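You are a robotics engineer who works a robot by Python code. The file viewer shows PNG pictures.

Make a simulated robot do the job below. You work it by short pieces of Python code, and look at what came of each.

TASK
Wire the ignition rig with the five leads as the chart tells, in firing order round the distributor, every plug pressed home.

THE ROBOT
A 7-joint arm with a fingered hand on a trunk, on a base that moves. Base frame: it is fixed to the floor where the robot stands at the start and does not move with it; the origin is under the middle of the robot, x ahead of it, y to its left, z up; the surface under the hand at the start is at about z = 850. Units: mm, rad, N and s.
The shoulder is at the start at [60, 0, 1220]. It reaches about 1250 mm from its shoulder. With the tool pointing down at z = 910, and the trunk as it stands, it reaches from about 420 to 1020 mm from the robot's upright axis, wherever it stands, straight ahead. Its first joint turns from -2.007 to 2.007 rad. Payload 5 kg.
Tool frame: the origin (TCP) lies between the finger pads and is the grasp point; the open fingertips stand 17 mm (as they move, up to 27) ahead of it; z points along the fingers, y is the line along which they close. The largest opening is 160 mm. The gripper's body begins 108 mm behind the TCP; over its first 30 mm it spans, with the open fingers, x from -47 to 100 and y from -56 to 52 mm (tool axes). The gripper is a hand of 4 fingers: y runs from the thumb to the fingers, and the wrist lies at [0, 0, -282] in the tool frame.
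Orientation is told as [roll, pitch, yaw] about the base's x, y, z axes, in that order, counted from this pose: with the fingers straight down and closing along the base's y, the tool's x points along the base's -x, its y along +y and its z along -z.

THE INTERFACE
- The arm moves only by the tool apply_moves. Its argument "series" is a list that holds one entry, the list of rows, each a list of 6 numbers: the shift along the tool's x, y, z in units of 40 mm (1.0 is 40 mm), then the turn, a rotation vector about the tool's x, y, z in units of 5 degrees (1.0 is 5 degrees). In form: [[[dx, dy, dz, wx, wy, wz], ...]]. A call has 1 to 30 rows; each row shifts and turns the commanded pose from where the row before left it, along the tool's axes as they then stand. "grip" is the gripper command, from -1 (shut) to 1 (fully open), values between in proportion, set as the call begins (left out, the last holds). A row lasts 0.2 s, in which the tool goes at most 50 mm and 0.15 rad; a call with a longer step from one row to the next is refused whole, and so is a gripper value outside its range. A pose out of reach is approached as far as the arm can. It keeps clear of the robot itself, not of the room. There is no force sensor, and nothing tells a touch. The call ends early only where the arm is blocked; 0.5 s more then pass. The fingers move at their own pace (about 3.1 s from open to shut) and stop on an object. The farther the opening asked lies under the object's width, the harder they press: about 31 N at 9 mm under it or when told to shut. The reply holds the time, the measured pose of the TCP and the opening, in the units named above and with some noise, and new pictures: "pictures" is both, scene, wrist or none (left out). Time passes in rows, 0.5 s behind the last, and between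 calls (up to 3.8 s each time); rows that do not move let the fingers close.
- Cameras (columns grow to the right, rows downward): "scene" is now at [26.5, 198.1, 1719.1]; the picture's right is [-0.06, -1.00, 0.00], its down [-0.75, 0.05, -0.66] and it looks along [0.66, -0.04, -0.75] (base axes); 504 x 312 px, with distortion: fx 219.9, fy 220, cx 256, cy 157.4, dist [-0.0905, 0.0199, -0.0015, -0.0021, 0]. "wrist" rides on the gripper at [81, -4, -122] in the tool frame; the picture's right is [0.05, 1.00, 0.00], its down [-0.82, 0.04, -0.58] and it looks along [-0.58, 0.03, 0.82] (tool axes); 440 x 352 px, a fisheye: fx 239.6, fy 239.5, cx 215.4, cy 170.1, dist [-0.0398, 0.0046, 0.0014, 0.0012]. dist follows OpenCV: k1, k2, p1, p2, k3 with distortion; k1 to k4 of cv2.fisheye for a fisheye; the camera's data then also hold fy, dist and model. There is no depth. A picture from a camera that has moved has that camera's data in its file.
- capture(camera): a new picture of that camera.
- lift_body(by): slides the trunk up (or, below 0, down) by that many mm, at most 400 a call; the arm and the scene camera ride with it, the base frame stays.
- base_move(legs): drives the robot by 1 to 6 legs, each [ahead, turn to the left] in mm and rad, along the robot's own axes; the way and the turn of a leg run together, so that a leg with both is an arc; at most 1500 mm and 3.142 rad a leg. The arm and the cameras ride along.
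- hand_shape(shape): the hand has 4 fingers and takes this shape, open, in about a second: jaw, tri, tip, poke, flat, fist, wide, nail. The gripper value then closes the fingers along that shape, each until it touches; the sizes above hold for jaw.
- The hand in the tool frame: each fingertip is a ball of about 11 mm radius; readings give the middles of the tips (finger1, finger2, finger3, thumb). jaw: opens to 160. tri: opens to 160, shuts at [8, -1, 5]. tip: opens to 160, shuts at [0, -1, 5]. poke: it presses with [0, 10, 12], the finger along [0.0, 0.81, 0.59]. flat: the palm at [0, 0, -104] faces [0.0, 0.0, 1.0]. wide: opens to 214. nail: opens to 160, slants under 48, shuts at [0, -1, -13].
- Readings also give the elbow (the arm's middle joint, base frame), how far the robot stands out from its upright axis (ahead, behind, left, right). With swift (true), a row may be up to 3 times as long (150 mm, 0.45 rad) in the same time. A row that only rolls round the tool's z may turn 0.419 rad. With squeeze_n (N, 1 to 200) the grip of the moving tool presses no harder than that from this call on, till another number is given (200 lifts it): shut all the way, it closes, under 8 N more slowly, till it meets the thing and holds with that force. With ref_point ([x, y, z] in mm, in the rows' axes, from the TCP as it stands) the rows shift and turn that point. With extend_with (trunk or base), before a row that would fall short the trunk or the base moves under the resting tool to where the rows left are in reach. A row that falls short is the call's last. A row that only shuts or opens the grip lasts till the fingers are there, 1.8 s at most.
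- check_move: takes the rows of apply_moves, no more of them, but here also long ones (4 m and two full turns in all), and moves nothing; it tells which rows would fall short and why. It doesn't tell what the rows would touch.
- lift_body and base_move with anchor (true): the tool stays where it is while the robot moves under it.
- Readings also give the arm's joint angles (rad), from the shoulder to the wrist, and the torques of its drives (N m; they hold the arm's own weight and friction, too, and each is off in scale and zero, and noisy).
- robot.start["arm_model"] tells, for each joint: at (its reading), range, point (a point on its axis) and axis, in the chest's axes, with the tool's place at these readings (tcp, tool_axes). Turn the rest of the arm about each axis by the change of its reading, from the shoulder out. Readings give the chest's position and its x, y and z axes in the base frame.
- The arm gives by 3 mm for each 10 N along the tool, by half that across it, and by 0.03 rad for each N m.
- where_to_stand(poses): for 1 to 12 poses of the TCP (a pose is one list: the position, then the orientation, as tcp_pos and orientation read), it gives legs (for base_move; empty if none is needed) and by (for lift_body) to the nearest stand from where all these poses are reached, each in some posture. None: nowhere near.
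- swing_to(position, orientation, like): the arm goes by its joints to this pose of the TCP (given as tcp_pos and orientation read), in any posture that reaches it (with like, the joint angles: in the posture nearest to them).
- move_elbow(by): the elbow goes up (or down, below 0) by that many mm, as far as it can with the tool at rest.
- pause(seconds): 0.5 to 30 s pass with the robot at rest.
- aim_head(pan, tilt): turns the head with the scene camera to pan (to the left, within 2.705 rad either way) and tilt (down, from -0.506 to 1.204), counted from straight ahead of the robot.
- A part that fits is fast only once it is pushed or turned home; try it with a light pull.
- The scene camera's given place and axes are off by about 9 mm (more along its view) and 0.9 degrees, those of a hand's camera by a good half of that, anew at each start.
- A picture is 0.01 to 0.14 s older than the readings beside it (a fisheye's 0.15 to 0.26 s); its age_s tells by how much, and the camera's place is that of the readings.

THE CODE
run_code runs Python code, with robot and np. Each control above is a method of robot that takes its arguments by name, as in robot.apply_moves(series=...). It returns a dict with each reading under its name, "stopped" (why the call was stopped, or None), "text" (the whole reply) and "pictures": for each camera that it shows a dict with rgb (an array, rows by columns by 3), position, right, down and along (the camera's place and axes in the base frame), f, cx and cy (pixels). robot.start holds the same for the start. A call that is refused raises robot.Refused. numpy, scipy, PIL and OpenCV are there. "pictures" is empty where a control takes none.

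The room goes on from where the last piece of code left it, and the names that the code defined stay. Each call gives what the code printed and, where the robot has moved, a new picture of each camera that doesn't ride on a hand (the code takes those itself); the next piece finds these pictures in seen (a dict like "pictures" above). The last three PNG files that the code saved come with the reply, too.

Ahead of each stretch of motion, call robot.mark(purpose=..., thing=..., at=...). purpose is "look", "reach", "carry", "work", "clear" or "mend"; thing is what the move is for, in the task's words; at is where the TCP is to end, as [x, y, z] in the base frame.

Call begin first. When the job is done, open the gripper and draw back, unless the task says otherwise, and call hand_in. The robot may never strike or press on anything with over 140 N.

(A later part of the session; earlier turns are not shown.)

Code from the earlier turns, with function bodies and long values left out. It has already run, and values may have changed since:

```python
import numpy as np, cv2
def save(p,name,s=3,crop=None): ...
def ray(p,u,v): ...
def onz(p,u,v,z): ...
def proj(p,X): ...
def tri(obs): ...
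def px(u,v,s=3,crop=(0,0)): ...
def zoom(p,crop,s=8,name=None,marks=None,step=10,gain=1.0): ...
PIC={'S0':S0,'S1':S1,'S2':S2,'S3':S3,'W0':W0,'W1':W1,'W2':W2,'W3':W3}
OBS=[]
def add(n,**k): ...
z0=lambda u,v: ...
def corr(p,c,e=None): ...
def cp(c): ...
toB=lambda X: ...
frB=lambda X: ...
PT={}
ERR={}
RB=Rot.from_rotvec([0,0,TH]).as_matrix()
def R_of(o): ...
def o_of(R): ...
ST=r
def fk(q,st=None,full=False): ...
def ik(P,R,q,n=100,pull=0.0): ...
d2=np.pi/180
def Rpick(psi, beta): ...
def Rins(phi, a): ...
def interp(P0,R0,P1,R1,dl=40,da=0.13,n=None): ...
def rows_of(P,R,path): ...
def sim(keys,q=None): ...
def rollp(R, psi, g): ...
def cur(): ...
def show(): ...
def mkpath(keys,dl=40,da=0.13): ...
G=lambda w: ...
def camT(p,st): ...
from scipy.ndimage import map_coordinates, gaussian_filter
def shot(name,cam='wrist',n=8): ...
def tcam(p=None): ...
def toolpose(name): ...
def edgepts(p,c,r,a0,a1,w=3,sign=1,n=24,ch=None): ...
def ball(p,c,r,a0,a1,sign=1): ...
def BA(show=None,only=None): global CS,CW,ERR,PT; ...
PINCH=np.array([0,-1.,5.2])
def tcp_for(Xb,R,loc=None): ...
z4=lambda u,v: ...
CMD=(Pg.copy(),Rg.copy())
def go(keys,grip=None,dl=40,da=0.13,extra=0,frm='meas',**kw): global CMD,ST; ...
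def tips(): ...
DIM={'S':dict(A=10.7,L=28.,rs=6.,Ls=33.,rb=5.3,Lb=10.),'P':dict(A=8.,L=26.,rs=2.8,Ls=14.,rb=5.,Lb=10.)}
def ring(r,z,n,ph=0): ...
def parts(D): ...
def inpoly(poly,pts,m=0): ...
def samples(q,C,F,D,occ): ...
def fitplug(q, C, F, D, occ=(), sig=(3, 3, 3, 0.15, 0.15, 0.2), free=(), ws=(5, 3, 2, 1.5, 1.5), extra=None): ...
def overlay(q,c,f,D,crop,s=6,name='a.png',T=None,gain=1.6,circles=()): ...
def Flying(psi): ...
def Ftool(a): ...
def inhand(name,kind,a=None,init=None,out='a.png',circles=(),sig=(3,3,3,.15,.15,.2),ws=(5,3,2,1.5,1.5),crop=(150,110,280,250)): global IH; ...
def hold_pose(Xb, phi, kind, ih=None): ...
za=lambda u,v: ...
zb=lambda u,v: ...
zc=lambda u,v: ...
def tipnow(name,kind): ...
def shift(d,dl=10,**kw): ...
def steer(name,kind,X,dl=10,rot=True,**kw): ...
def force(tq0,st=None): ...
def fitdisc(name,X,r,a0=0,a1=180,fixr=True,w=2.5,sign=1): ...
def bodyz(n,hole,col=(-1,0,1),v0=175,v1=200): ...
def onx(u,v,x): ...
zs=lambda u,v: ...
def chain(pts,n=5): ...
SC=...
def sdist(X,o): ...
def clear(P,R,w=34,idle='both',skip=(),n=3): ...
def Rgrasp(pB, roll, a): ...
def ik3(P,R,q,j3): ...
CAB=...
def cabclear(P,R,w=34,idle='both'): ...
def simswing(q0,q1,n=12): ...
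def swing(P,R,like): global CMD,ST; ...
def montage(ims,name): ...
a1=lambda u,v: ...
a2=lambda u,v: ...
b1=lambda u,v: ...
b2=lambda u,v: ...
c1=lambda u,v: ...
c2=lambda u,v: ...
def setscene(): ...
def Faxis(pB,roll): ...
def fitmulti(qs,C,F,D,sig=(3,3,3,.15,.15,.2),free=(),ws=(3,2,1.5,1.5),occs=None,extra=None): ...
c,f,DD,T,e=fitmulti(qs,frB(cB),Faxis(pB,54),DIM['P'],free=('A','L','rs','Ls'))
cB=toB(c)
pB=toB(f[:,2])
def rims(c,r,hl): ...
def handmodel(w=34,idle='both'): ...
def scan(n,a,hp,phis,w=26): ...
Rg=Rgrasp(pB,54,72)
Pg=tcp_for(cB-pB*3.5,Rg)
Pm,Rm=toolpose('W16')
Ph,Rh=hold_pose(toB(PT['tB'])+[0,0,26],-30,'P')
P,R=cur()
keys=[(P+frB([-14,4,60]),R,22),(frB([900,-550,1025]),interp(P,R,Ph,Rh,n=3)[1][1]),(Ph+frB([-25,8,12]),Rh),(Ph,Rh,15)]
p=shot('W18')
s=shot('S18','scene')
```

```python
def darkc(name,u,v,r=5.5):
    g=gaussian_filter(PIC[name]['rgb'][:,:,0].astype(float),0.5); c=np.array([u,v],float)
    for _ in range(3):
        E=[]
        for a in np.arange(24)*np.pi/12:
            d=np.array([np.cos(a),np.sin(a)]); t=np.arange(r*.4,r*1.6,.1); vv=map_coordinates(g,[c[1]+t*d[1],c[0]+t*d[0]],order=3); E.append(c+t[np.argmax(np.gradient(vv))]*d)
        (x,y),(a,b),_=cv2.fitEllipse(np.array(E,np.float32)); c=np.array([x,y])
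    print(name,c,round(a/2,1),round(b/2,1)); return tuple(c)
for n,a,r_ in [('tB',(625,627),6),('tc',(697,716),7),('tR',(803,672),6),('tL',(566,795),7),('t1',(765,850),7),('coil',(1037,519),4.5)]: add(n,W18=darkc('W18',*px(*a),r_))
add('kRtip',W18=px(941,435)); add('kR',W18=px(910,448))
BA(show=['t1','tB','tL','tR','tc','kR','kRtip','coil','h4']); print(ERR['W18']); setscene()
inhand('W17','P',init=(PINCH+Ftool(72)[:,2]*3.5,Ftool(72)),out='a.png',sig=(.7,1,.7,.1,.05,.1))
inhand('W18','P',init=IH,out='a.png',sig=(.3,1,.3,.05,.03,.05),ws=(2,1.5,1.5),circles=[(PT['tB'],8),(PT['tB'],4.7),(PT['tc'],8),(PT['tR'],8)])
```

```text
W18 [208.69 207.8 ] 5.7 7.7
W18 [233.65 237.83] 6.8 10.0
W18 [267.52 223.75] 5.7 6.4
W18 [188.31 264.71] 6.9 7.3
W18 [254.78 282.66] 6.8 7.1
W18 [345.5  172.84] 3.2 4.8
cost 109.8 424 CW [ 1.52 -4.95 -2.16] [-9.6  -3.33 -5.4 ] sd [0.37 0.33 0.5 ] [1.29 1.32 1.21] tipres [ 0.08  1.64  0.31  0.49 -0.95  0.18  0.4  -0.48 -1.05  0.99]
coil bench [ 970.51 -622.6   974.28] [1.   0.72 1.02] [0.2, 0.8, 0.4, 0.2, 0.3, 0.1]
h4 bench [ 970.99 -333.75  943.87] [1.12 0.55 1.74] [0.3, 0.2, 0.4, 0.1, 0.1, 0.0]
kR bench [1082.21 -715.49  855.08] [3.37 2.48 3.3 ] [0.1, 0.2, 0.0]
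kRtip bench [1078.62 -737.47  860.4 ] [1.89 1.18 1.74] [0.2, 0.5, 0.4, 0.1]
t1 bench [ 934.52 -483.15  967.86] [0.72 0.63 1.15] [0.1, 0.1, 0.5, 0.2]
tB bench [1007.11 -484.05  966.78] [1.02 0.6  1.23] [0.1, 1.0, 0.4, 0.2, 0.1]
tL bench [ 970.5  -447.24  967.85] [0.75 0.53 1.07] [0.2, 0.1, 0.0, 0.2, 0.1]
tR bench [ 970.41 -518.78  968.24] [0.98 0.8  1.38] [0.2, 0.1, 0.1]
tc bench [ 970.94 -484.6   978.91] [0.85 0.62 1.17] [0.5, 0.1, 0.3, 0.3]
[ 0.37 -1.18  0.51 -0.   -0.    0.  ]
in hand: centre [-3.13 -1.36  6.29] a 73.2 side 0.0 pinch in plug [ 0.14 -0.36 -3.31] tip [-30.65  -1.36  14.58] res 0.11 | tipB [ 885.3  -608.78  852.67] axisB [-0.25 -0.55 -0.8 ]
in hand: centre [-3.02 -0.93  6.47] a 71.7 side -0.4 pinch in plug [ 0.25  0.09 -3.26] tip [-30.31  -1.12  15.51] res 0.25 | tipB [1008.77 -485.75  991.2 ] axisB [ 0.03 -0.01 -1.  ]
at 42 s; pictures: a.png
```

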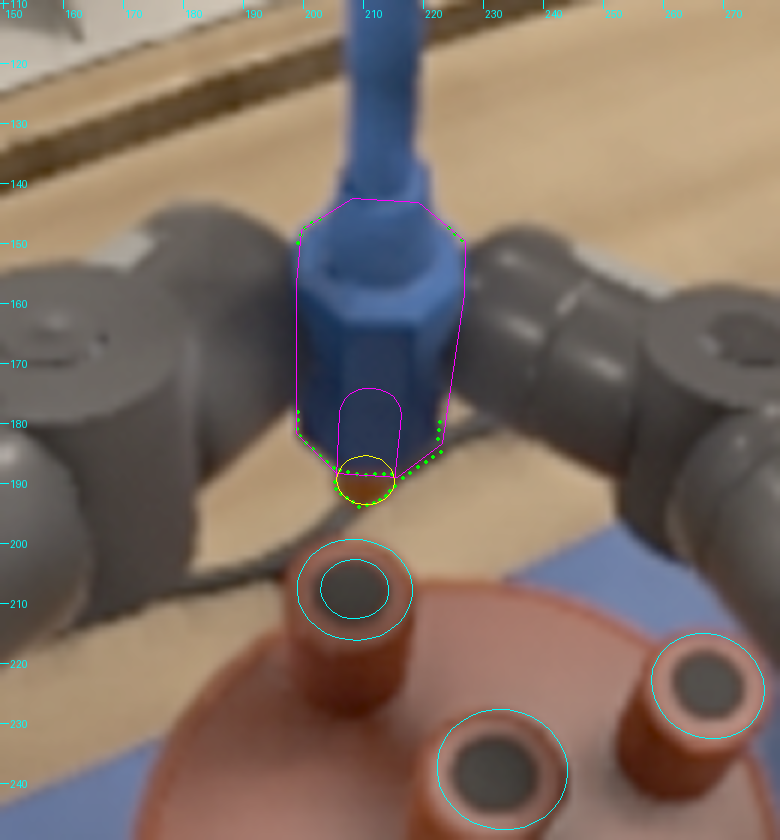

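```python
def setobs(n,c,uv):
    OBS[:]=[o for o in OBS if not(o[0]==n and o[1]==c)]; OBS.append((n,c,*uv))
setobs('tB','W18',px(352,593,6,(150,110))); setobs('tc','W18',px(497,774,6,(150,110)))
BA(show=['t1','tB','tL','tR','tc','coil']); print(toB(tipnow('W18','P')[0]))
steer('W18','P',PT['tB']+[0,0,4],rot=False)
TQ0=ST['joint torques']
p=shot('W19'); inhand('W19','P',init=IH,out='a.png',sig=(.1,.3,.1,.01,.01,.02),ws=(1.5,),circles=[(PT['tB'],8),(PT['tB'],4.7),(PT['tc'],8),(PT['tR'],8)])
zoom(p,(180,165,240,225),12,'b.png',gain=1.8)
```

```text
cost 109.7 424 CW [ 1.54 -4.97 -2.15] [-9.68 -3.4  -5.4 ] sd [0.37 0.33 0.5 ] [1.29 1.32 1.22] tipres [ 0.08  1.64  0.29  0.49 -0.95  0.19  0.38 -0.48 -1.04  0.99]
coil bench [ 970.47 -622.61  974.35] [1.   0.73 1.02] [0.2, 0.8, 0.4, 0.2, 0.3, 0.1]
t1 bench [ 934.54 -483.28  967.77] [0.72 0.63 1.15] [0.1, 0.2, 0.3, 0.1]
tB bench [1006.64 -483.54  967.23] [1.01 0.6  1.23] [0.0, 1.0, 0.4, 0.2, 0.2]
tL bench [ 970.55 -447.36  967.71] [0.76 0.54 1.07] [0.2, 0.1, 0.1, 0.2, 0.1]
tR bench [ 970.44 -518.99  968.12] [0.98 0.81 1.37] [0.2, 0.1, 0.1]
tc bench [ 970.55 -483.64  979.64] [0.85 0.61 1.16] [0.2, 0.1, 0.4, 0.1]
[1008.76 -485.92  991.22]
t 43.4 stop None tcpB [ 999.61 -481.36 1004.  ] grip 14.1 q [0.412, 0.874, 0.253, 2.012, 0.36, -1.08, 1.283] tips [[30.2, 95.1, 5.4], [-0.1, 13.9, 5.1], [-30.5, 94.0, 5.6], [-0.4, -19.1, 3.2]] tq [0.43, -34.99, 2.79, -8.17, -0.76, -1.52, -0.16]
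   off aim [-0.85 -0.09 -0.98] [-0.12  0.26  0.23]
in hand: centre [-3.04 -1.06  6.47] a 71.8 side -0.7 pinch in plug [ 0.25 -0.02 -3.28] tip [-30.36  -1.42  15.42] res 0.29 | tipB [1005.39 -482.73  970.44] axisB [ 0.03 -0.   -1.  ]
at 43 s; pictures: scene, a.png, b.png
```

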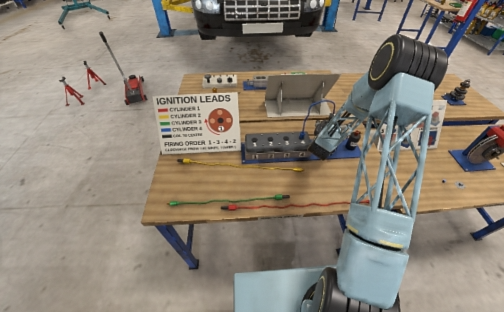

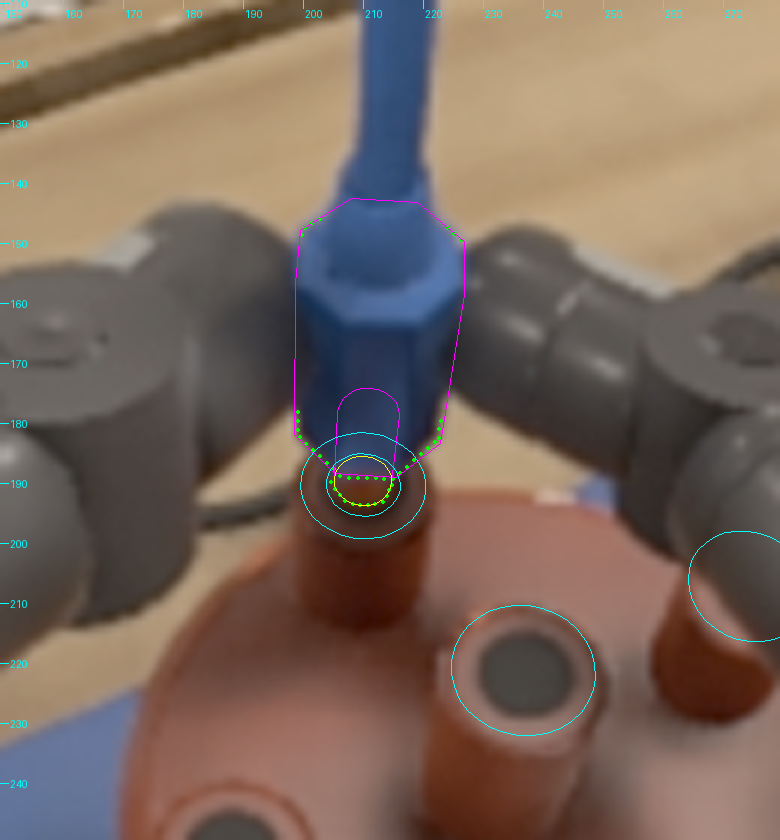

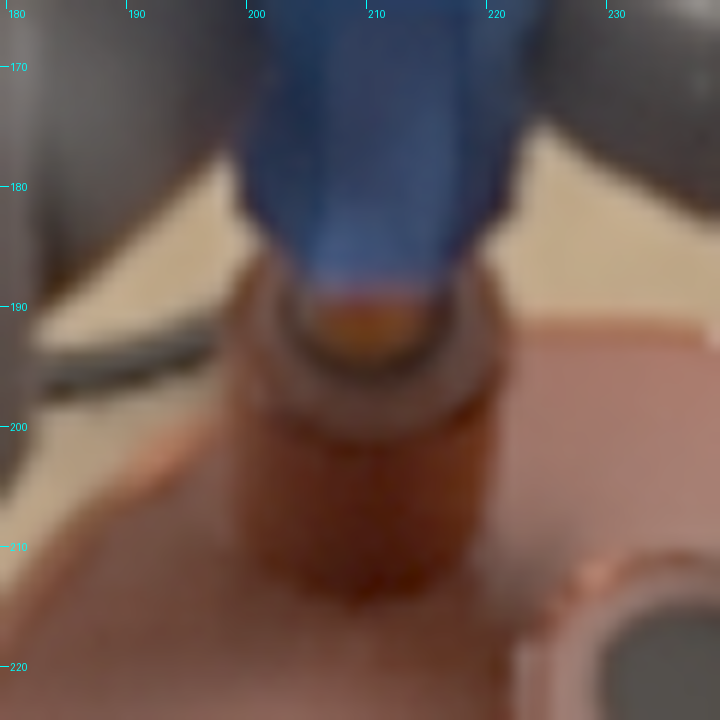

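```python
TQ0=ST['joint torques']
robot.mark(purpose='work',thing='press blue plug into back tower',at=[float(v) for v in cur()[0]-[0,0,19]])
import io,contextlib
def quiet(f,*a,**k):
    with contextlib.redirect_stdout(io.StringIO()): return f(*a,**k)
fw=frB([np.cos(-30*d2),np.sin(-30*d2),0])
for i,dz in enumerate([7,4,3,3,3,3,3,3]):
    quiet(shift,np.array([0,0,-dz])+(fw*1.0 if i==0 else 0),dl=4)
    p=shot('T%d'%i,n=4); F=force(TQ0); print(i,'cmd',round(CMD[0][2],1),'tip depth',round(PT['tB'][2]-tipnow('T%d'%i,'P')[0][2],1),'F',F,ST['stopped'])
    if F[2]>22: break
montage([zoom(PIC['T%d'%j],(190,135,232,215),6,gain=1.8) for j in range(i+1)],'a.png')
```

```text
0 cmd 998.0 tip depth 2.6 F [-0.39 -0.63  1.23] None
1 cmd 994.0 tip depth 6.2 F [-0.49 -0.51  2.23] None
2 cmd 991.0 tip depth 8.1 F [-1.56  0.1   4.54] None
3 cmd 988.0 tip depth 9.3 F [ 2.47 -2.01  6.65] None
4 cmd 985.0 tip depth 10.3 F [ 2.31 -1.64 10.86] None
5 cmd 982.0 tip depth 14.5 F [ 1.27 -1.68  9.62] None
6 cmd 979.0 tip depth 15.2 F [ 0.07 -1.87 14.73] None
7 cmd 976.0 tip depth 15.2 F [ 1.8  -2.34 20.24] None
at 48 s; pictures: scene
```

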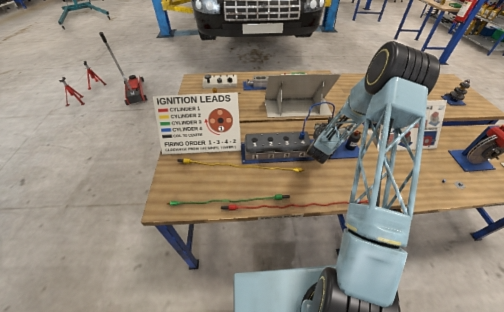

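```python
robot.mark(purpose='work',thing='light pull on blue plug in back tower',at=[float(v) for v in cur()[0]])
shift([0,0,14],dl=7)
p=shot('W20'); print('depth',round(PT['tB'][2]-tipnow('W20','P')[0][2],1),force(TQ0))
montage([zoom(PIC[j],(190,135,232,215),7,gain=1.8) for j in ['T4','T5','T7','W20']],'m.png'); save(p,'w.png',2)
```

```text
t 48.7 stop None tcpB [1002.36 -482.06  986.6 ] grip 14.4 q [0.408, 0.906, 0.25, 1.998, 0.354, -1.093, 1.285] tips [[30.2, 95.1, 5.4], [-0.1, 13.9, 5.1], [-30.5, 94.0, 5.6], [-0.4, -19.1, 3.2]] tq [-0.23, -39.56, 3.98, -10.15, -1.06, -3.11, -0.2]
   off aim [ 1.04 -0.28 -3.38] [-0.15 -0.2  -0.  ]
depth 14.2 [ 1.33 -1.07 -6.47]
at 49 s; pictures: scene, m.png, w.png
```

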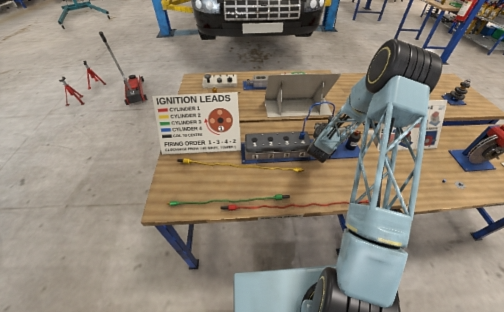

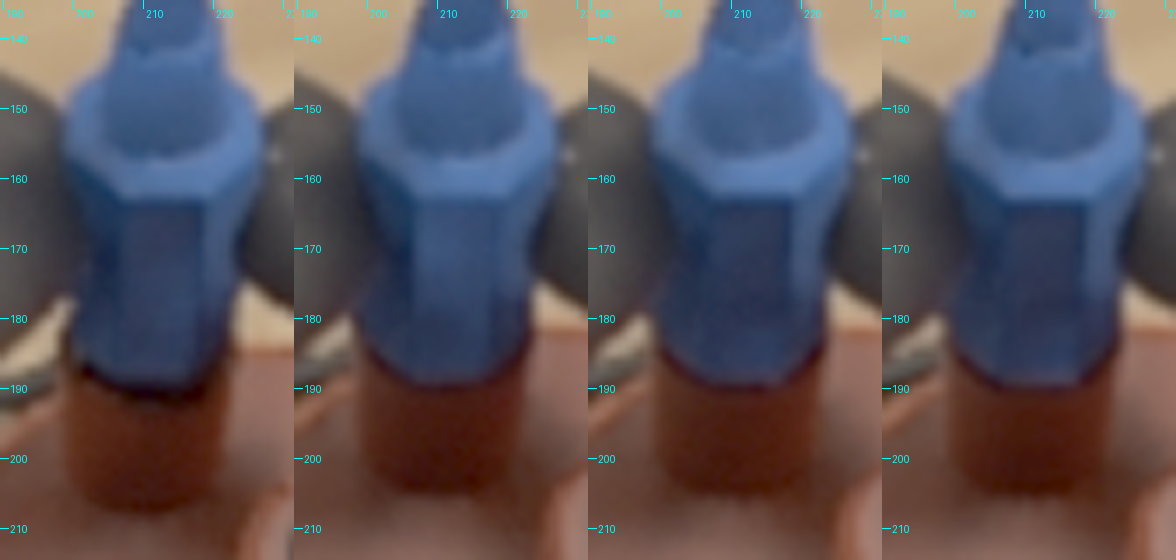

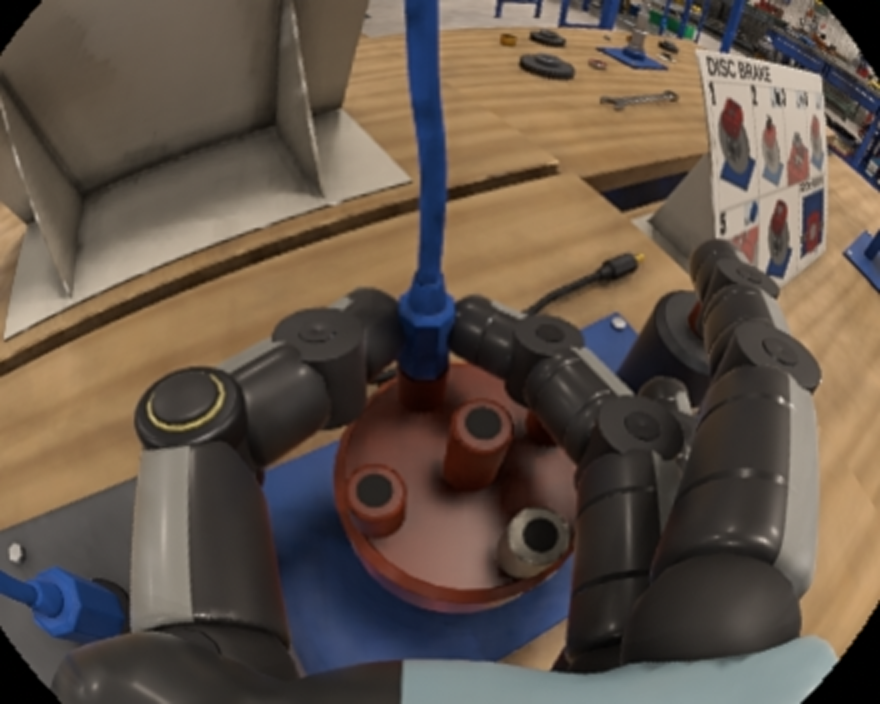

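```python
SC['pB']=('cyl',(*toB(PT['tB'])[:2],9.1,1005))
CAB['blue']=np.array(chain([(971,-333,985,4),(975,-337,1040,4),(985,-360,1100,4),(995,-420,1135,4),(1003,-470,1105,4),(1007,-484,1050,4),(1007,-484,1005,4)],6))
qs=[cp(n) for n in ['W0','W2','W3']]
c,f,DD,T,e=fitmulti(qs,PT['yS'],Flying(84),DIM['S'],sig=(1,3,3,.02,.01,.1),ws=(2,1.5,1.5)); print(toB(c),toB(f[:,2]),e)
YS=(c,f)
print('chart bottom',toB(onz(cp('W7'),*px(165,248,2),851)),toB(onz(cp('W3'),*px(246,423,2),851)),toB(onz(cp('W3'),*px(543,436,2),851)))
print('chart top',tri([(cp('S2'),*px(28,527)),(cp('S3'),*px(459,290)),(cp('W3'),*px(543,655,2))])[0]@RB, tri([(cp('S0'),*px(575,265)),(cp('S3'),*px(713,278)),(cp('W0'),*px(607,985))])[0]@RB)
print('black left?',toB(onz(cp('W14'),*px(497,315),862)),toB(onz(cp('W14'),*px(540,275),854)))
psi=np.degrees(np.arctan2(*toB(f[:,2])[[1,0]])); print(psi)
Rg=rollp(Rpick(psi,18),psi,0); Pg=tcp_for(toB(c-3*f[:,2])*[1,1,0]+[0,0,863.5],Rg); pre=(Pg-80*Rg[:,2],Rg)
P,R=cur(); fw=R[:,2]*[1,1,0]; fw/=np.linalg.norm(fw)
k1=(P-18*fw+[0,0,15],R,12); k2=(P-110*fw+[0,0,70],R)
print([clear(p_,r_,30,n=1,skip=('tBT',))[0] for p_,r_ in mkpath([k1,k2],15)])
qa=sim([k1,k2]); qb,e=ik3(*pre,[0,1,.5,1.6,-.4,.6,-2.5],0.5); print(qb,e)
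simswing(qa,qb)
```

```text
[926.46 258.91 861.05] [ 0.12  0.99 -0.  ] 0.26155007895404775
chart bottom [985.96 -18.84 851.  ] [993.82 -23.85 851.  ] [989.22 401.06 851.  ]
chart top [1118.25  390.12 1128.86] [1145.96  -21.01 1107.08]
black left? [1085.06 -354.25  862.  ] [1080.58 -388.5   854.  ]
83.10858931898404
[(6.2, 'f2tip', 'pB'), (10.4, 'f2tip', 'pB'), (17.2, 'f2tip', 'tcT'), (24.2, 'f2tip', 'tcT'), (33.1, 'f2tip', 'tcT'), (43.8, 'f2tip', 'tcT'), (55.4, 'f2tip', 'tcT'), (64.6, 'th', 'p4'), (74.8, 'th', 'p4'), (81.6, 'th', 'p4')]
Traceback (most recent call last):
  File "code50", line 15, in <module>
    qa=sim([k1,k2]); qb,e=ik3(*pre,[0,1,.5,1.6,-.4,.6,-2.5],0.5); print(qb,e)
  File "code8", line 53, in sim
    for P1,R1 in keys:
        ^^^^^
ValueError: too many values to unpack (expected 2)
at 49 s; pictures: none, as the robot has not moved
```

```python
def sim(keys,q=None,v=True):
    q=np.array(ST['joint angles'] if q is None else q); P,R=fk(q)
    for k in keys:
        P1,R1=k[:2]; worst=0
        for p_,r_ in interp(P,R,P1,R1):
            q,e=ik(p_,r_,q); worst=max(worst,e)
        if v: print(toB(P1).round(),q,round(worst,3),'elbow',toB(fk(q,full=True)[2][3]).round())
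        P,R=P1,R1
    return q
for i,(z0,z1) in enumerate([(850,880),(880,910),(910,940),(940,980),(980,1030),(1030,1080),(1080,1125)]):
    SC['chart%d'%i]=('box',(988+(z0-850)*0.5,1200,-25,402,z0,z1))
pre=(Pg-110*Rg[:,2],Rg)
k2=(P-150*fw+[0,0,90],Rins(-30,55))
qa=sim([k1,k2]); qb,e=ik3(*pre,[0,1,.5,1.6,-.4,.6,-2.5],0.4); print(qb,e)
simswing(qa,qb); print(clear(Pg,Rg,42))
```

```text
[ 987. -473. 1002.] [ 0.41  0.87  0.26  2.05  0.37 -1.1   1.29] 0.0 elbow [ 585. -383. 1513.]
[ 873. -407. 1077.] [ 0.4   0.48  0.31  2.31  0.66 -0.7   1.15] 0.0 elbow [ 457. -323. 1646.]
[-0.24  0.92  0.4   1.39 -0.08  0.69 -2.5 ] 9.779055043324663e-05
0.0 [ 873. -407. 1077.] [(107.2, 'thtip', 'p4')] (79.2, 'thtip', 'blue')
0.08 [ 915. -344. 1064.] [(65.5, 'thtip', 'p4')] (40.4, 'thtip', 'blue')
0.17 [ 948. -280. 1053.] [(64.1, 'f2tip', 'p4')] (-8.0, 'f1', 'blue')
0.25 [ 972. -214. 1043.] [(67.8, 'thtip', 'block')] (26.4, 'f3', 'blue')
0.33 [ 988. -149. 1033.] [(55.9, 'thtip', 'block')] (122.9, 'f3', 'blue')
0.42 [ 995.  -87. 1025.] [(23.0, 'f1', 'chart5')] (191.9, 'palm', 'blue')
0.5 [ 996.  -28. 1016.] [(-12.6, 'f3', 'chart5')] (222.3, 'palm', 'blue')
0.58 [ 991.   26. 1008.] [(7.0, 'f3', 'chart5')] (258.6, 'palm', 'blue')
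0.67 [ 982.   76. 1001.] [(25.5, 'f3', 'chart4')] (302.8, 'palm', 'blue')
0.75 [969. 120. 993.] [(41.8, 'th', 'chart3')] (347.8, 'palm', 'blue')
0.83 [954. 159. 986.] [(40.7, 'th', 'chart3')] (380.1, 'palm', 'blue')
0.92 [938. 192. 979.] [(44.6, 'th', 'chart3')] (398.4, 'cam', 'blue')
1.0 [921. 221. 973.] [(49.5, 'th', 'chart3')] (422.4, 'cam', 'blue')
[(-6.1, 'f1', 'table'), (-0.6, 'th', 'chart1'), (1.1, 'thtip', 'table')]
at 49 s; pictures: none, as the robot has not moved
```

```python
k2=(frB([780,-370,1075]),Rins(-30,50))
qa=sim([k1,k2]); via=(frB([790,190,1010]),Rg); qb,e=ik3(*via,[0,1,.5,1.6,-.4,.6,-2.5],0.45); print(qb,e)
simswing(qa,qb,10)
def swingok(qa,qb,m=30):
    return all(clear(*fk(qa+(qb-qa)*t),n=1)[0][0]>m and cabclear(*fk(qa+(qb-qa)*t))[0]>m for t in np.linspace(0,1,21))
assert swingok(qa,qb)
robot.mark(purpose='clear',thing='blue plug in back tower',at=[float(v) for v in k2[0]])
go([],grip=G(30),extra=1,frm='cmd')
if ST['grip_width']<26: go([],extra=1,frm='cmd')
go([k1,k2],dl=35)
p=shot('W21'); save(p,'w.png',2)
robot.mark(purpose='reach',thing='yellow lead, spark plug end',at=[float(v) for v in Pg])
swing(*via,qb)
p=shot('W22')
go([(Pg-45*Rg[:,2],Rg,30)],grip=G(40))
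p=shot('W23'); save(p,'w2.png',2)
c,f,DD,T,e=fitmulti([cp('W22'),cp('W23')],*YS,DIM['S'],sig=(.5,3,3,.05,.01,.1),ws=(4,2,1.5,1.5)); print(toB(c),toB(f[:,2]),e); overlay(cp('W23'),c,f,DD,(150,90,280,200),7,'a.png',T[1])
```

```text
[ 987. -473. 1002.] [ 0.41  0.87  0.26  2.05  0.37 -1.1   1.29] 0.0 elbow [ 585. -383. 1513.]
[ 780. -370. 1075.] [ 0.4   0.35  0.35  2.5   0.72 -0.67  1.18] 0.0 elbow [ 404. -298. 1677.]
[-0.2   0.68  0.45  1.8  -0.06  0.52 -2.45] 4.770481301695324e-05
0.0 [ 780. -370. 1075.] [(161.1, 'thtip', 'block')] (163.8, 'thtip', 'blue')
0.1 [ 819. -302. 1064.] [(129.7, 'thtip', 'block')] (140.3, 'f1', 'blue')
0.2 [ 846. -232. 1054.] [(108.7, 'thtip', 'block')] (85.1, 'f1', 'blue')
0.3 [ 863. -162. 1046.] [(95.5, 'thtip', 'block')] (100.6, 'f3', 'blue')
0.4 [ 869.  -95. 1039.] [(87.5, 'thtip', 'block')] (196.3, 'f3', 'blue')
0.5 [ 867.  -32. 1033.] [(83.2, 'thtip', 'block')] (280.9, 'palm', 'blue')
0.6 [ 859.   25. 1027.] [(94.4, 'thtip', 'block')] (305.9, 'palm', 'blue')
0.7 [ 845.   76. 1022.] [(118.3, 'th', 'block')] (340.5, 'th', 'blue')
0.8 [ 827.  121. 1017.] [(140.6, 'th', 'block')] (384.1, 'th', 'blue')
0.9 [ 809.  158. 1013.] [(143.0, 'thtip', 'table')] (420.3, 'cam', 'blue')
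1.0 [ 790.  190. 1010.] [(135.4, 'f1', 'table')] (431.6, 'cam', 'blue')
t 50.2 stop None tcpB [1001.06 -482.02  989.  ] grip 30.2 q [0.408, 0.904, 0.25, 1.998, 0.354, -1.094, 1.285] tips [[30.2, 122.2, -12.8], [-0.3, 24.9, 6.0], [-30.0, 122.2, -13.1], [-0.2, -27.4, 4.2]] tq [0.17, -35.32, 2.89, -8.28, -0.66, -1.72, -0.17]
   off aim [-0.26 -0.25 -0.98] [-0.26  0.09  0.08]
t 52.5 stop None tcpB [ 779.27 -369.34 1075.  ] grip 29.1 q [0.396, 0.349, 0.346, 2.499, 0.7, -0.674, 1.189] tips [[29.7, 122.1, -12.1], [-0.3, 24.9, 6.0], [-30.0, 124.2, -14.8], [-0.2, -27.4, 4.2]] tq [-0.46, -21.78, 1.37, -8.82, -0.51, -1.14, -0.26]
   off aim [-0.73  0.66  0.  ] [ 0.24  0.25 -0.29]
t 59.8 stop None tcpB [ 791.32  190.67 1010.3 ] grip 29.1 q [-0.169, 0.684, 0.485, 1.798, -0.098, 0.525, -2.417] tips [[29.7, 122.1, -12.1], [-0.3, 24.9, 6.0], [-30.0, 124.2, -14.8], [-0.2, -27.4, 4.2]] tq [0.04, -32.03, 5.1, -12.74, 0.22, 0.06, 0.02]
t 61.4 stop None tcpB [921.32 240.72 912.1 ] grip 38.4 q [-0.257, 1.023, 0.419, 1.344, -0.148, 0.649, -2.463] tips [[29.7, 122.1, -12.1], [0.1, 29.8, 6.1], [-30.0, 124.2, -14.8], [0.3, -32.6, 4.2]] tq [0.4, -41.22, 4.24, -13.34, 0.12, -0.05, -0.2]
   off aim [-1.93  0.07  0.86] [-0.16  0.01  0.03]
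[927.65 259.92 861.68] [ 0.16  0.99 -0.01] 0.18925656531072205
at 61 s; pictures: scene, w.png, w2.png, a.png
```

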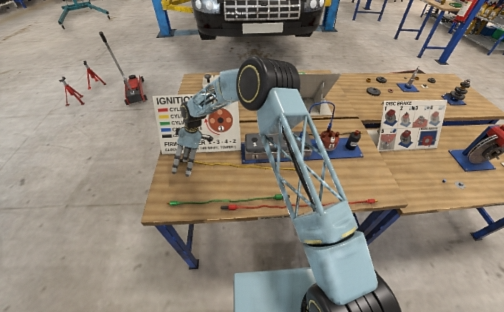

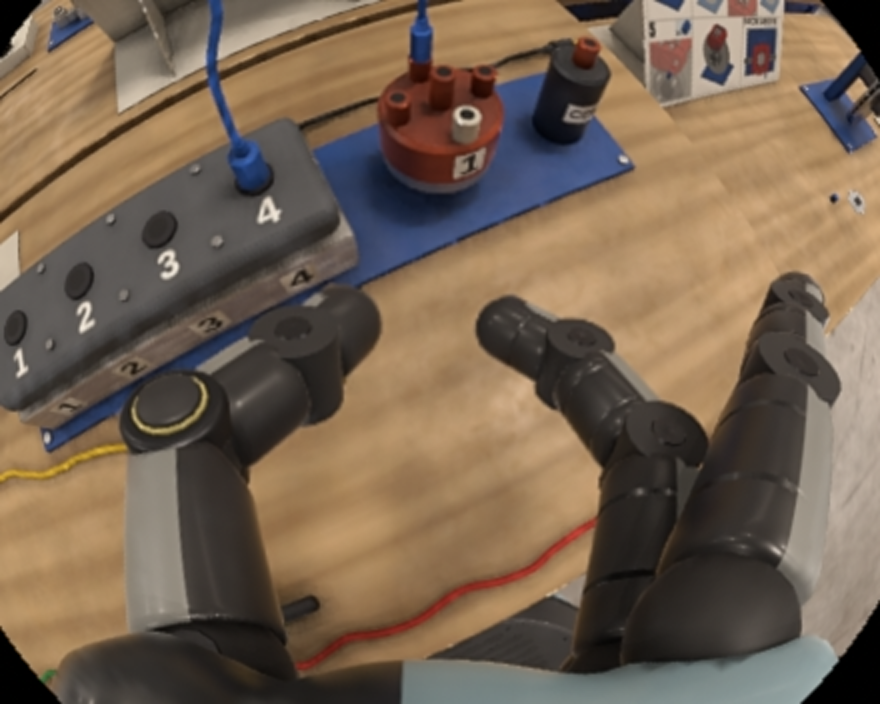

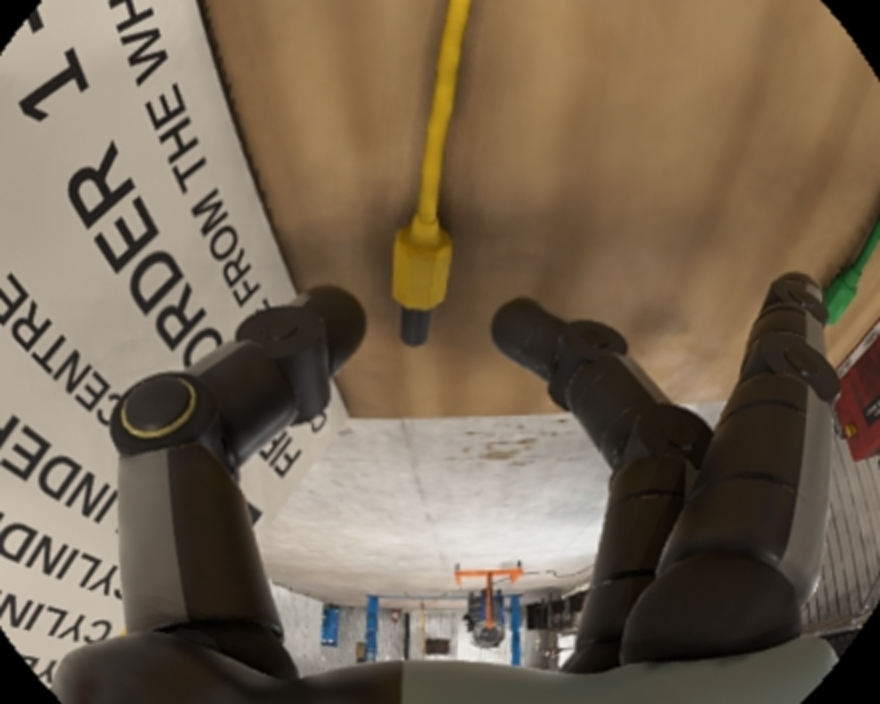

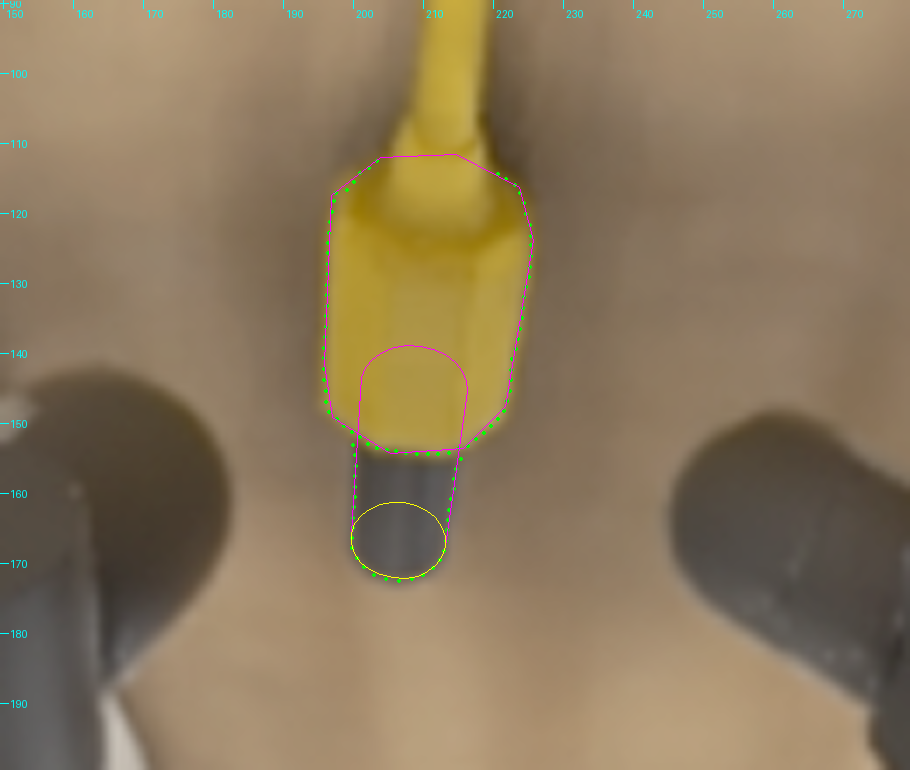

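```python
def goto_rel(name,Pg,Rg,dl=14,**kw):
    Pm,Rm=toolpose(name); P,R=CMD; go([(P+(Pg-Pm),Rg@Rm.T@R,dl)],frm='cmd',**kw)
def heading(v): b=toB(v); return np.degrees(np.arctan2(b[1],b[0]))
c,f,DD,T,e=fitmulti([cp('W23')],c*[1,1,0]+[0,0,861.3],f,DIM['S'],sig=(.2,3,3,.05,.005,.1),ws=(2,1.5,1.5)); print(toB(c),heading(f[:,2]),e)
psi=heading(f[:,2]); Rg=Rpick(psi,18); Pg=tcp_for(toB(c-3.5*f[:,2])*[1,1,0]+[0,0,864],Rg)
goto_rel('W23',Pg,Rg,grip=G(34)); tips()
go([],grip=-1,extra=1,frm='cmd')
p=shot('W24'); inhand('W24','S',72,out='a.png',sig=(1,2,1,.1,.05,.1))
```

```text
[927.75 260.74 861.37] 80.69188792838207 0.10490632861678083
t 62.6 stop None tcpB [927.53 255.25 869.6 ] grip 33.5 q [-0.293, 1.086, 0.389, 1.309, -0.159, 0.595, -2.41] tips [[29.8, 123.9, -14.4], [0.2, 28.2, 5.6], [-30.6, 123.6, -14.4], [0.6, -28.2, 3.6]] tq [0.43, -39.33, 4.91, -11.17, -0.08, -0.14, -0.04]
   off aim [ 0.36 -0.25  1.59] [-0.15 -0.05 -0.07]
tipsB [[800.0, 242.8, 873.7], [900.0, 261.3, 864.1], [809.4, 299.5, 892.4], [955.5, 251.2, 866.1]]
t 63.3 stop None tcpB [927.69 255.61 869.3 ] grip 23.7 q [-0.295, 1.084, 0.387, 1.312, -0.161, 0.588, -2.409] tips [[29.3, 124.6, -14.5], [0.2, 20.8, 5.8], [-30.6, 123.6, -14.4], [0.5, -24.3, 3.8]] tq [-0.5, -40.15, 4.49, -10.33, 0.05, 0.28, 0.01]
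   off aim [0.52 0.11 1.29] [ 0.24  0.01 -0.12]
in hand: centre [1.5  0.88 7.04] a 71.6 side -0.3 pinch in plug [2.22 1.88 0.86] tip [-42.33   0.65  21.63] res 0.11 | tipB [934.23 302.18 862.94] axisB [ 0.17  0.99 -0.01]
at 63 s; pictures: scene, a.png
```

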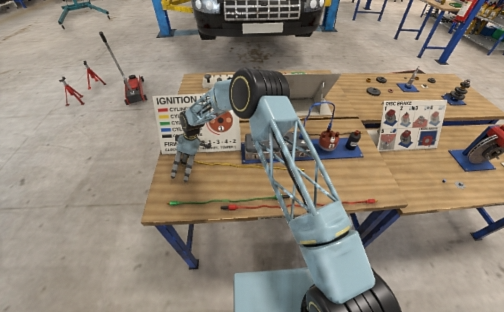

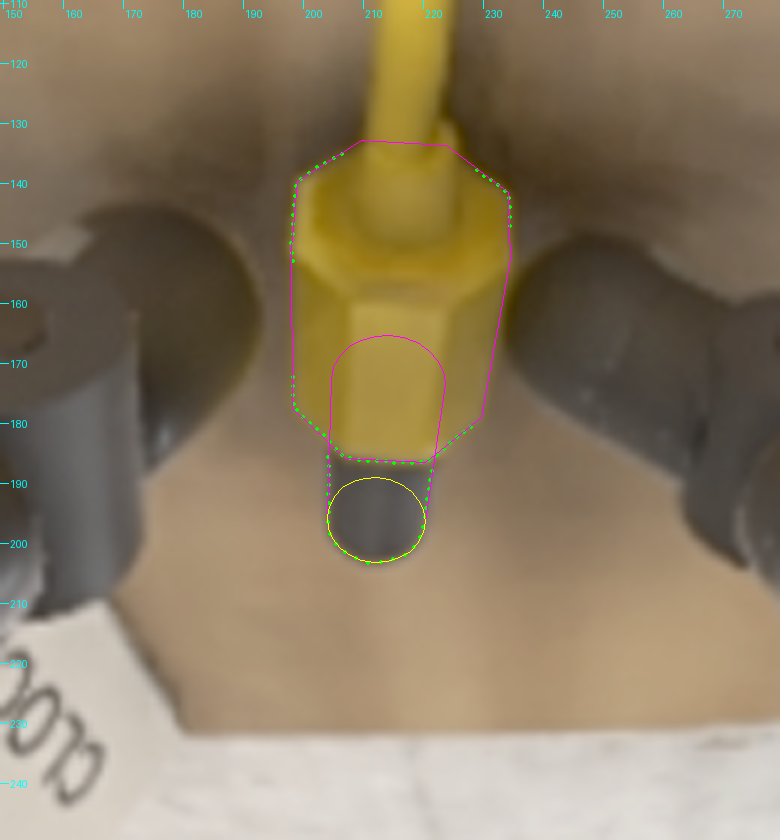

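```python
go([],extra=1,frm='cmd')
p=shot('W24'); inhand('W24','S',init=(PINCH+Ftool(72)@[-2.5,0,1],Ftool(72)),out='a.png',sig=(.5,2,1,.1,.05,.1))
Ph,Rh=hold_pose(toB(PT['h2'])+[0,0,24],-42,'S'); P,R=cur()
keys=[(P+frB([-4,0,30]),R,15),(frB([900,130,980]),Rins(-92,18),35),(frB([910,-40,1025]),Rins(-65,52),35),(Ph,Rh,25)]
print(min((clear(p_,r_,22,n=1)[0] for p_,r_ in mkpath(keys,15)[2:])), robot.check_move(series=[rows_of(P,R,mkpath(keys,35))])['text'])
robot.mark(purpose='carry',thing='yellow lead, spark plug end to cylinder 2',at=[float(v) for v in Ph])
go(keys)
p=shot('W25'); inhand('W25','S',init=IH,out='b.png',sig=(.5,1,.5,.05,.05,.1),circles=[(PT['h2'],15)]); save(p,'w.png',2)
```

```text
t 64.1 stop None tcpB [928.06 255.45 869.  ] grip 19.8 q [-0.295, 1.084, 0.386, 1.312, -0.161, 0.588, -2.409] tips [[29.5, 113.3, -6.9], [0.0, 16.9, 4.8], [-30.6, 112.4, -4.4], [0.0, -21.0, 3.4]] tq [-0.81, -39.55, 5.52, -11.38, 0.2, 0.42, -0.16]
   off aim [ 0.89 -0.05  0.99] [ 0.24  0.01 -0.12]
in hand: centre [ 2.22 -1.09  5.17] a 71.0 side -1.2 pinch in plug [ 0.69 -0.15  2.11] tip [-41.46  -2.09  20.18] res 0.1 | tipB [937.28 300.53 862.53] axisB [ 0.18  0.98 -0.02]
(22.9, 'th', 'chart2') every row is in reach
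fingertips at the last pose, as now bent (base frame): [[918.0, 131.0, 1045.0], [949.0, 222.0, 1010.0], [902.0, 137.0, 987.0], [959.0, 259.0, 1010.0]]
t 68.6 stop None tcpB [ 964.32 -170.7  1012.1 ] grip 18.2 q [-0.745, 0.906, -0.428, 1.92, -1.709, 0.826, -1.908] tips [[29.5, 94.7, 5.1], [-0.5, 17.7, 5.7], [-29.7, 96.0, 4.3], [0.0, -21.0, 3.4]] tq [0.33, -35.93, -6.61, -8.62, -0.82, 2.48, -0.29]
   off aim [-2.09 -0.23 -1.54] [-0.04 -0.15 -0.3 ]
in hand: centre [ 2.33 -0.58  5.19] a 69.6 side -1.5 pinch in plug [0.78 0.4  2.19] tip [-40.95  -1.79  21.32] res 0.11 | tipB [ 969.93 -174.58  965.79] axisB [ 0.02 -0.02 -1.  ]
at 69 s; pictures: scene, a.png, b.png, w.png
```

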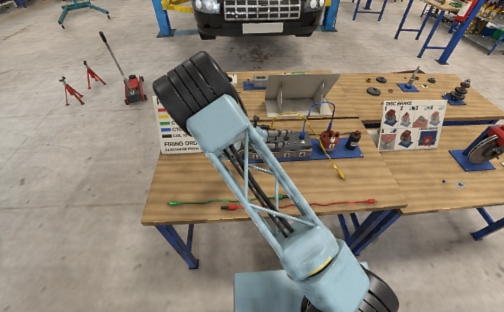

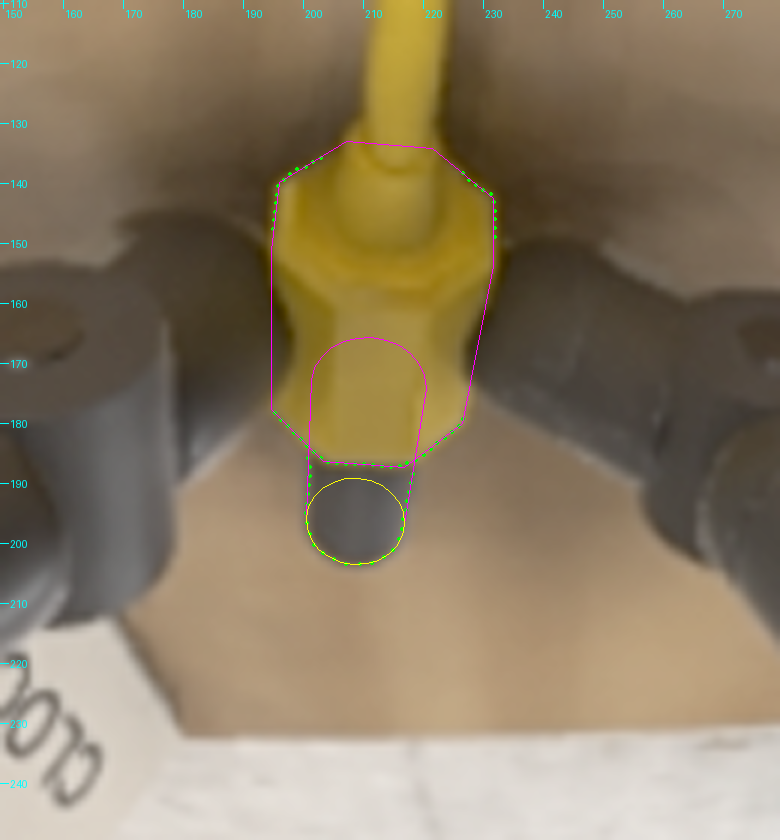

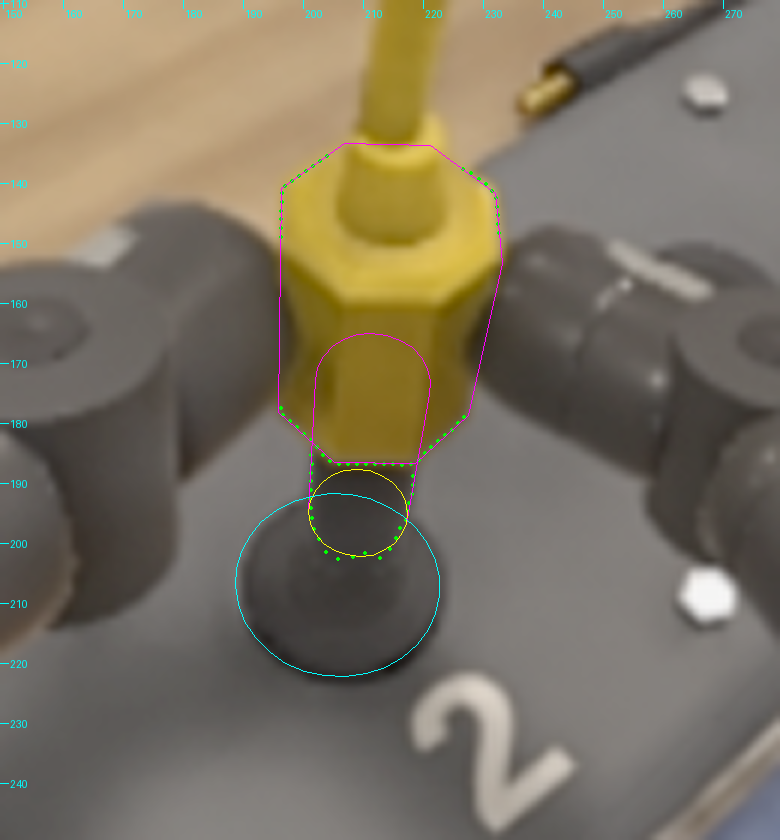

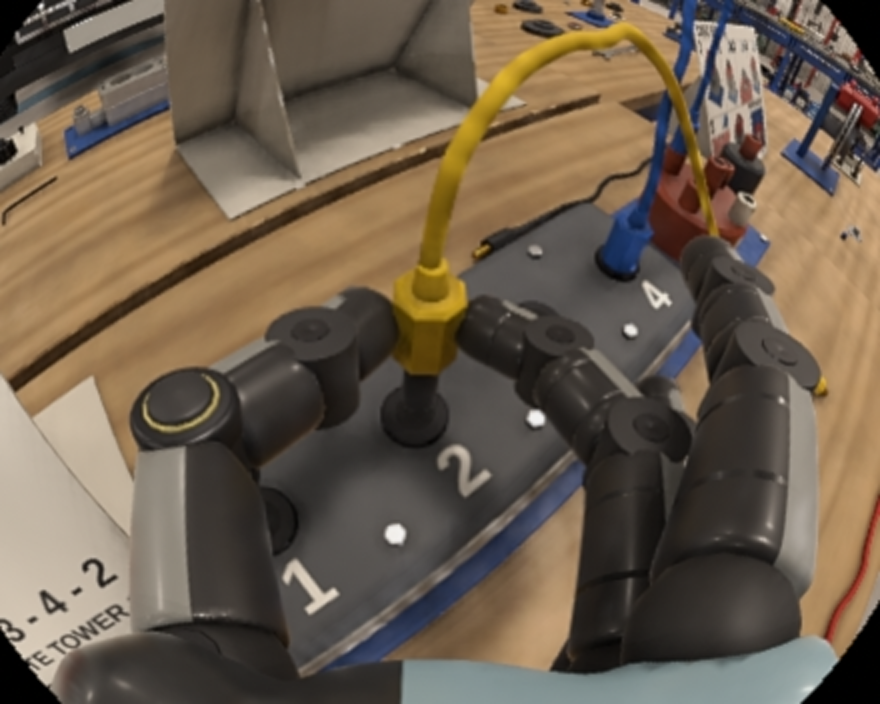

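```python
c,f,DD,T,e=fitmulti([cp('W23')],c*[1,1,0]+[0,0,861.3],f,DIM['S'],sig=(.05,3,3,.05,.003,.1),free=('A','L','rs','Ls'),ws=(2,1.5,1.5)); print(toB(c),heading(f[:,2]),DD,e)
DIM['Sy']=DD; Pm,Rm=toolpose('W24'); init=(Rm.T@(c-Pm),Rm.T@f); print('from bench pose',init[0])
inhand('W24','Sy',init=init,out='a.png',sig=(.7,2,.7,.05,.05,.1))
add('b1',W25=px(395,534,2)); add('b2',W25=px(707,595,6,(150,110))); add('b3',W25=px(630,330,2)); add('h2',W25=px(345,588,6,(150,110)))
add('h2',W21=px(79,280,2)); add('h3',W21=px(159,229,2)); add('b3',W21=px(217,242,2)); add('b2',W21=px(124,295,2)); add('h1',W21=px(15,328,2)); add('t1',W21=px(467,116,2));add('scrFR',W21=px(623,160,2))
BA(show=['h1','h2','h3','h4','b1','b2','b3']); print(ERR['W25'])
inhand('W25','Sy',init=IH,out='b.png',sig=(.2,1,.2,.02,.05,.1),ws=(2,1.5,1.5),circles=[(PT['h2'],15)])
print(toB(fitdisc('W25',PT['h2']-[0,0,1],15.2,-40,220)[0]))
print('black left tip',toB(onz(cp('W25'),*px(523,106,6,(150,110)),859)))
```

```text
[927.77 260.7  861.31] 80.73020345209932 {'A': 10.847692133160809, 'L': 27.928280498473843, 'rs': 6.5004357745134795, 'Ls': 32.62909757183299, 'rb': 5.3, 'Lb': 10.0} 0.09613877994128854
from bench pose [-2.27  0.89  8.64]
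in hand: centre [ 1.53 -1.07  6.21] a 71.3 side -1.3 pinch in plug [ 1.45 -0.08  1.13] tip [-42.59  -2.1   21.14] res 0.11 | tipB [937.52 301.88 861.97] axisB [ 0.18  0.98 -0.01]
cost 120.8 458 CW [ 1.58 -4.89 -2.23] [-9.06 -3.74 -4.8 ] sd [0.35 0.32 0.49] [1.25 1.22 1.16] tipres [ 0.08  1.64  0.34  0.55 -0.96  0.14  0.47 -0.37 -1.1   0.93]
b1 bench [ 934.71 -132.93  945.53] [0.67 0.47 1.23] [0.4, 0.3, 0.1, 0.2]
b2 bench [ 934.72 -213.32  945.91] [0.56 0.47 0.87] [0.2, 0.1, 0.1, 0.1, 0.2]
b3 bench [ 934.31 -293.62  945.8 ] [0.53 0.44 0.88] [0.3, 0.3, 0.2, 0.2, 0.4, 0.3]
h1 bench [970.68 -92.95 944.68] [0.82 0.58 1.13] [0.1, 0.3, 0.0, 0.3, 0.6, 0.4, 0.3, 0.8, 0.3]
h2 bench [ 970.72 -173.32  943.99] [0.71 0.48 1.03] [0.4, 0.2, 0.4, 0.3, 0.2, 0.2, 0.3, 0.4]
h3 bench [ 970.49 -253.36  944.94] [1.03 0.65 1.39] [0.1, 0.1, 0.1, 0.5, 0.3, 0.3, 0.2]
h4 bench [ 970.52 -333.62  944.01] [1.08 0.52 1.69] [0.3, 0.2, 0.3, 0.1, 0.2, 0.0]
[ 0.37  0.49 -0.25  0.   -0.   -0.  ]
in hand: centre [ 1.61 -0.58  6.28] a 70.2 side -1.5 pinch in plug [1.54 0.47 1.16] tip [-42.21  -1.83  22.07] res 0.14 | tipB [ 970.7  -174.45  964.1 ] axisB [ 0.01 -0.01 -1.  ]
[ 970.93 -173.25  942.99]
black left tip [1081.01 -332.83  859.  ]
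at 69 s; pictures: a.png, b.png
```

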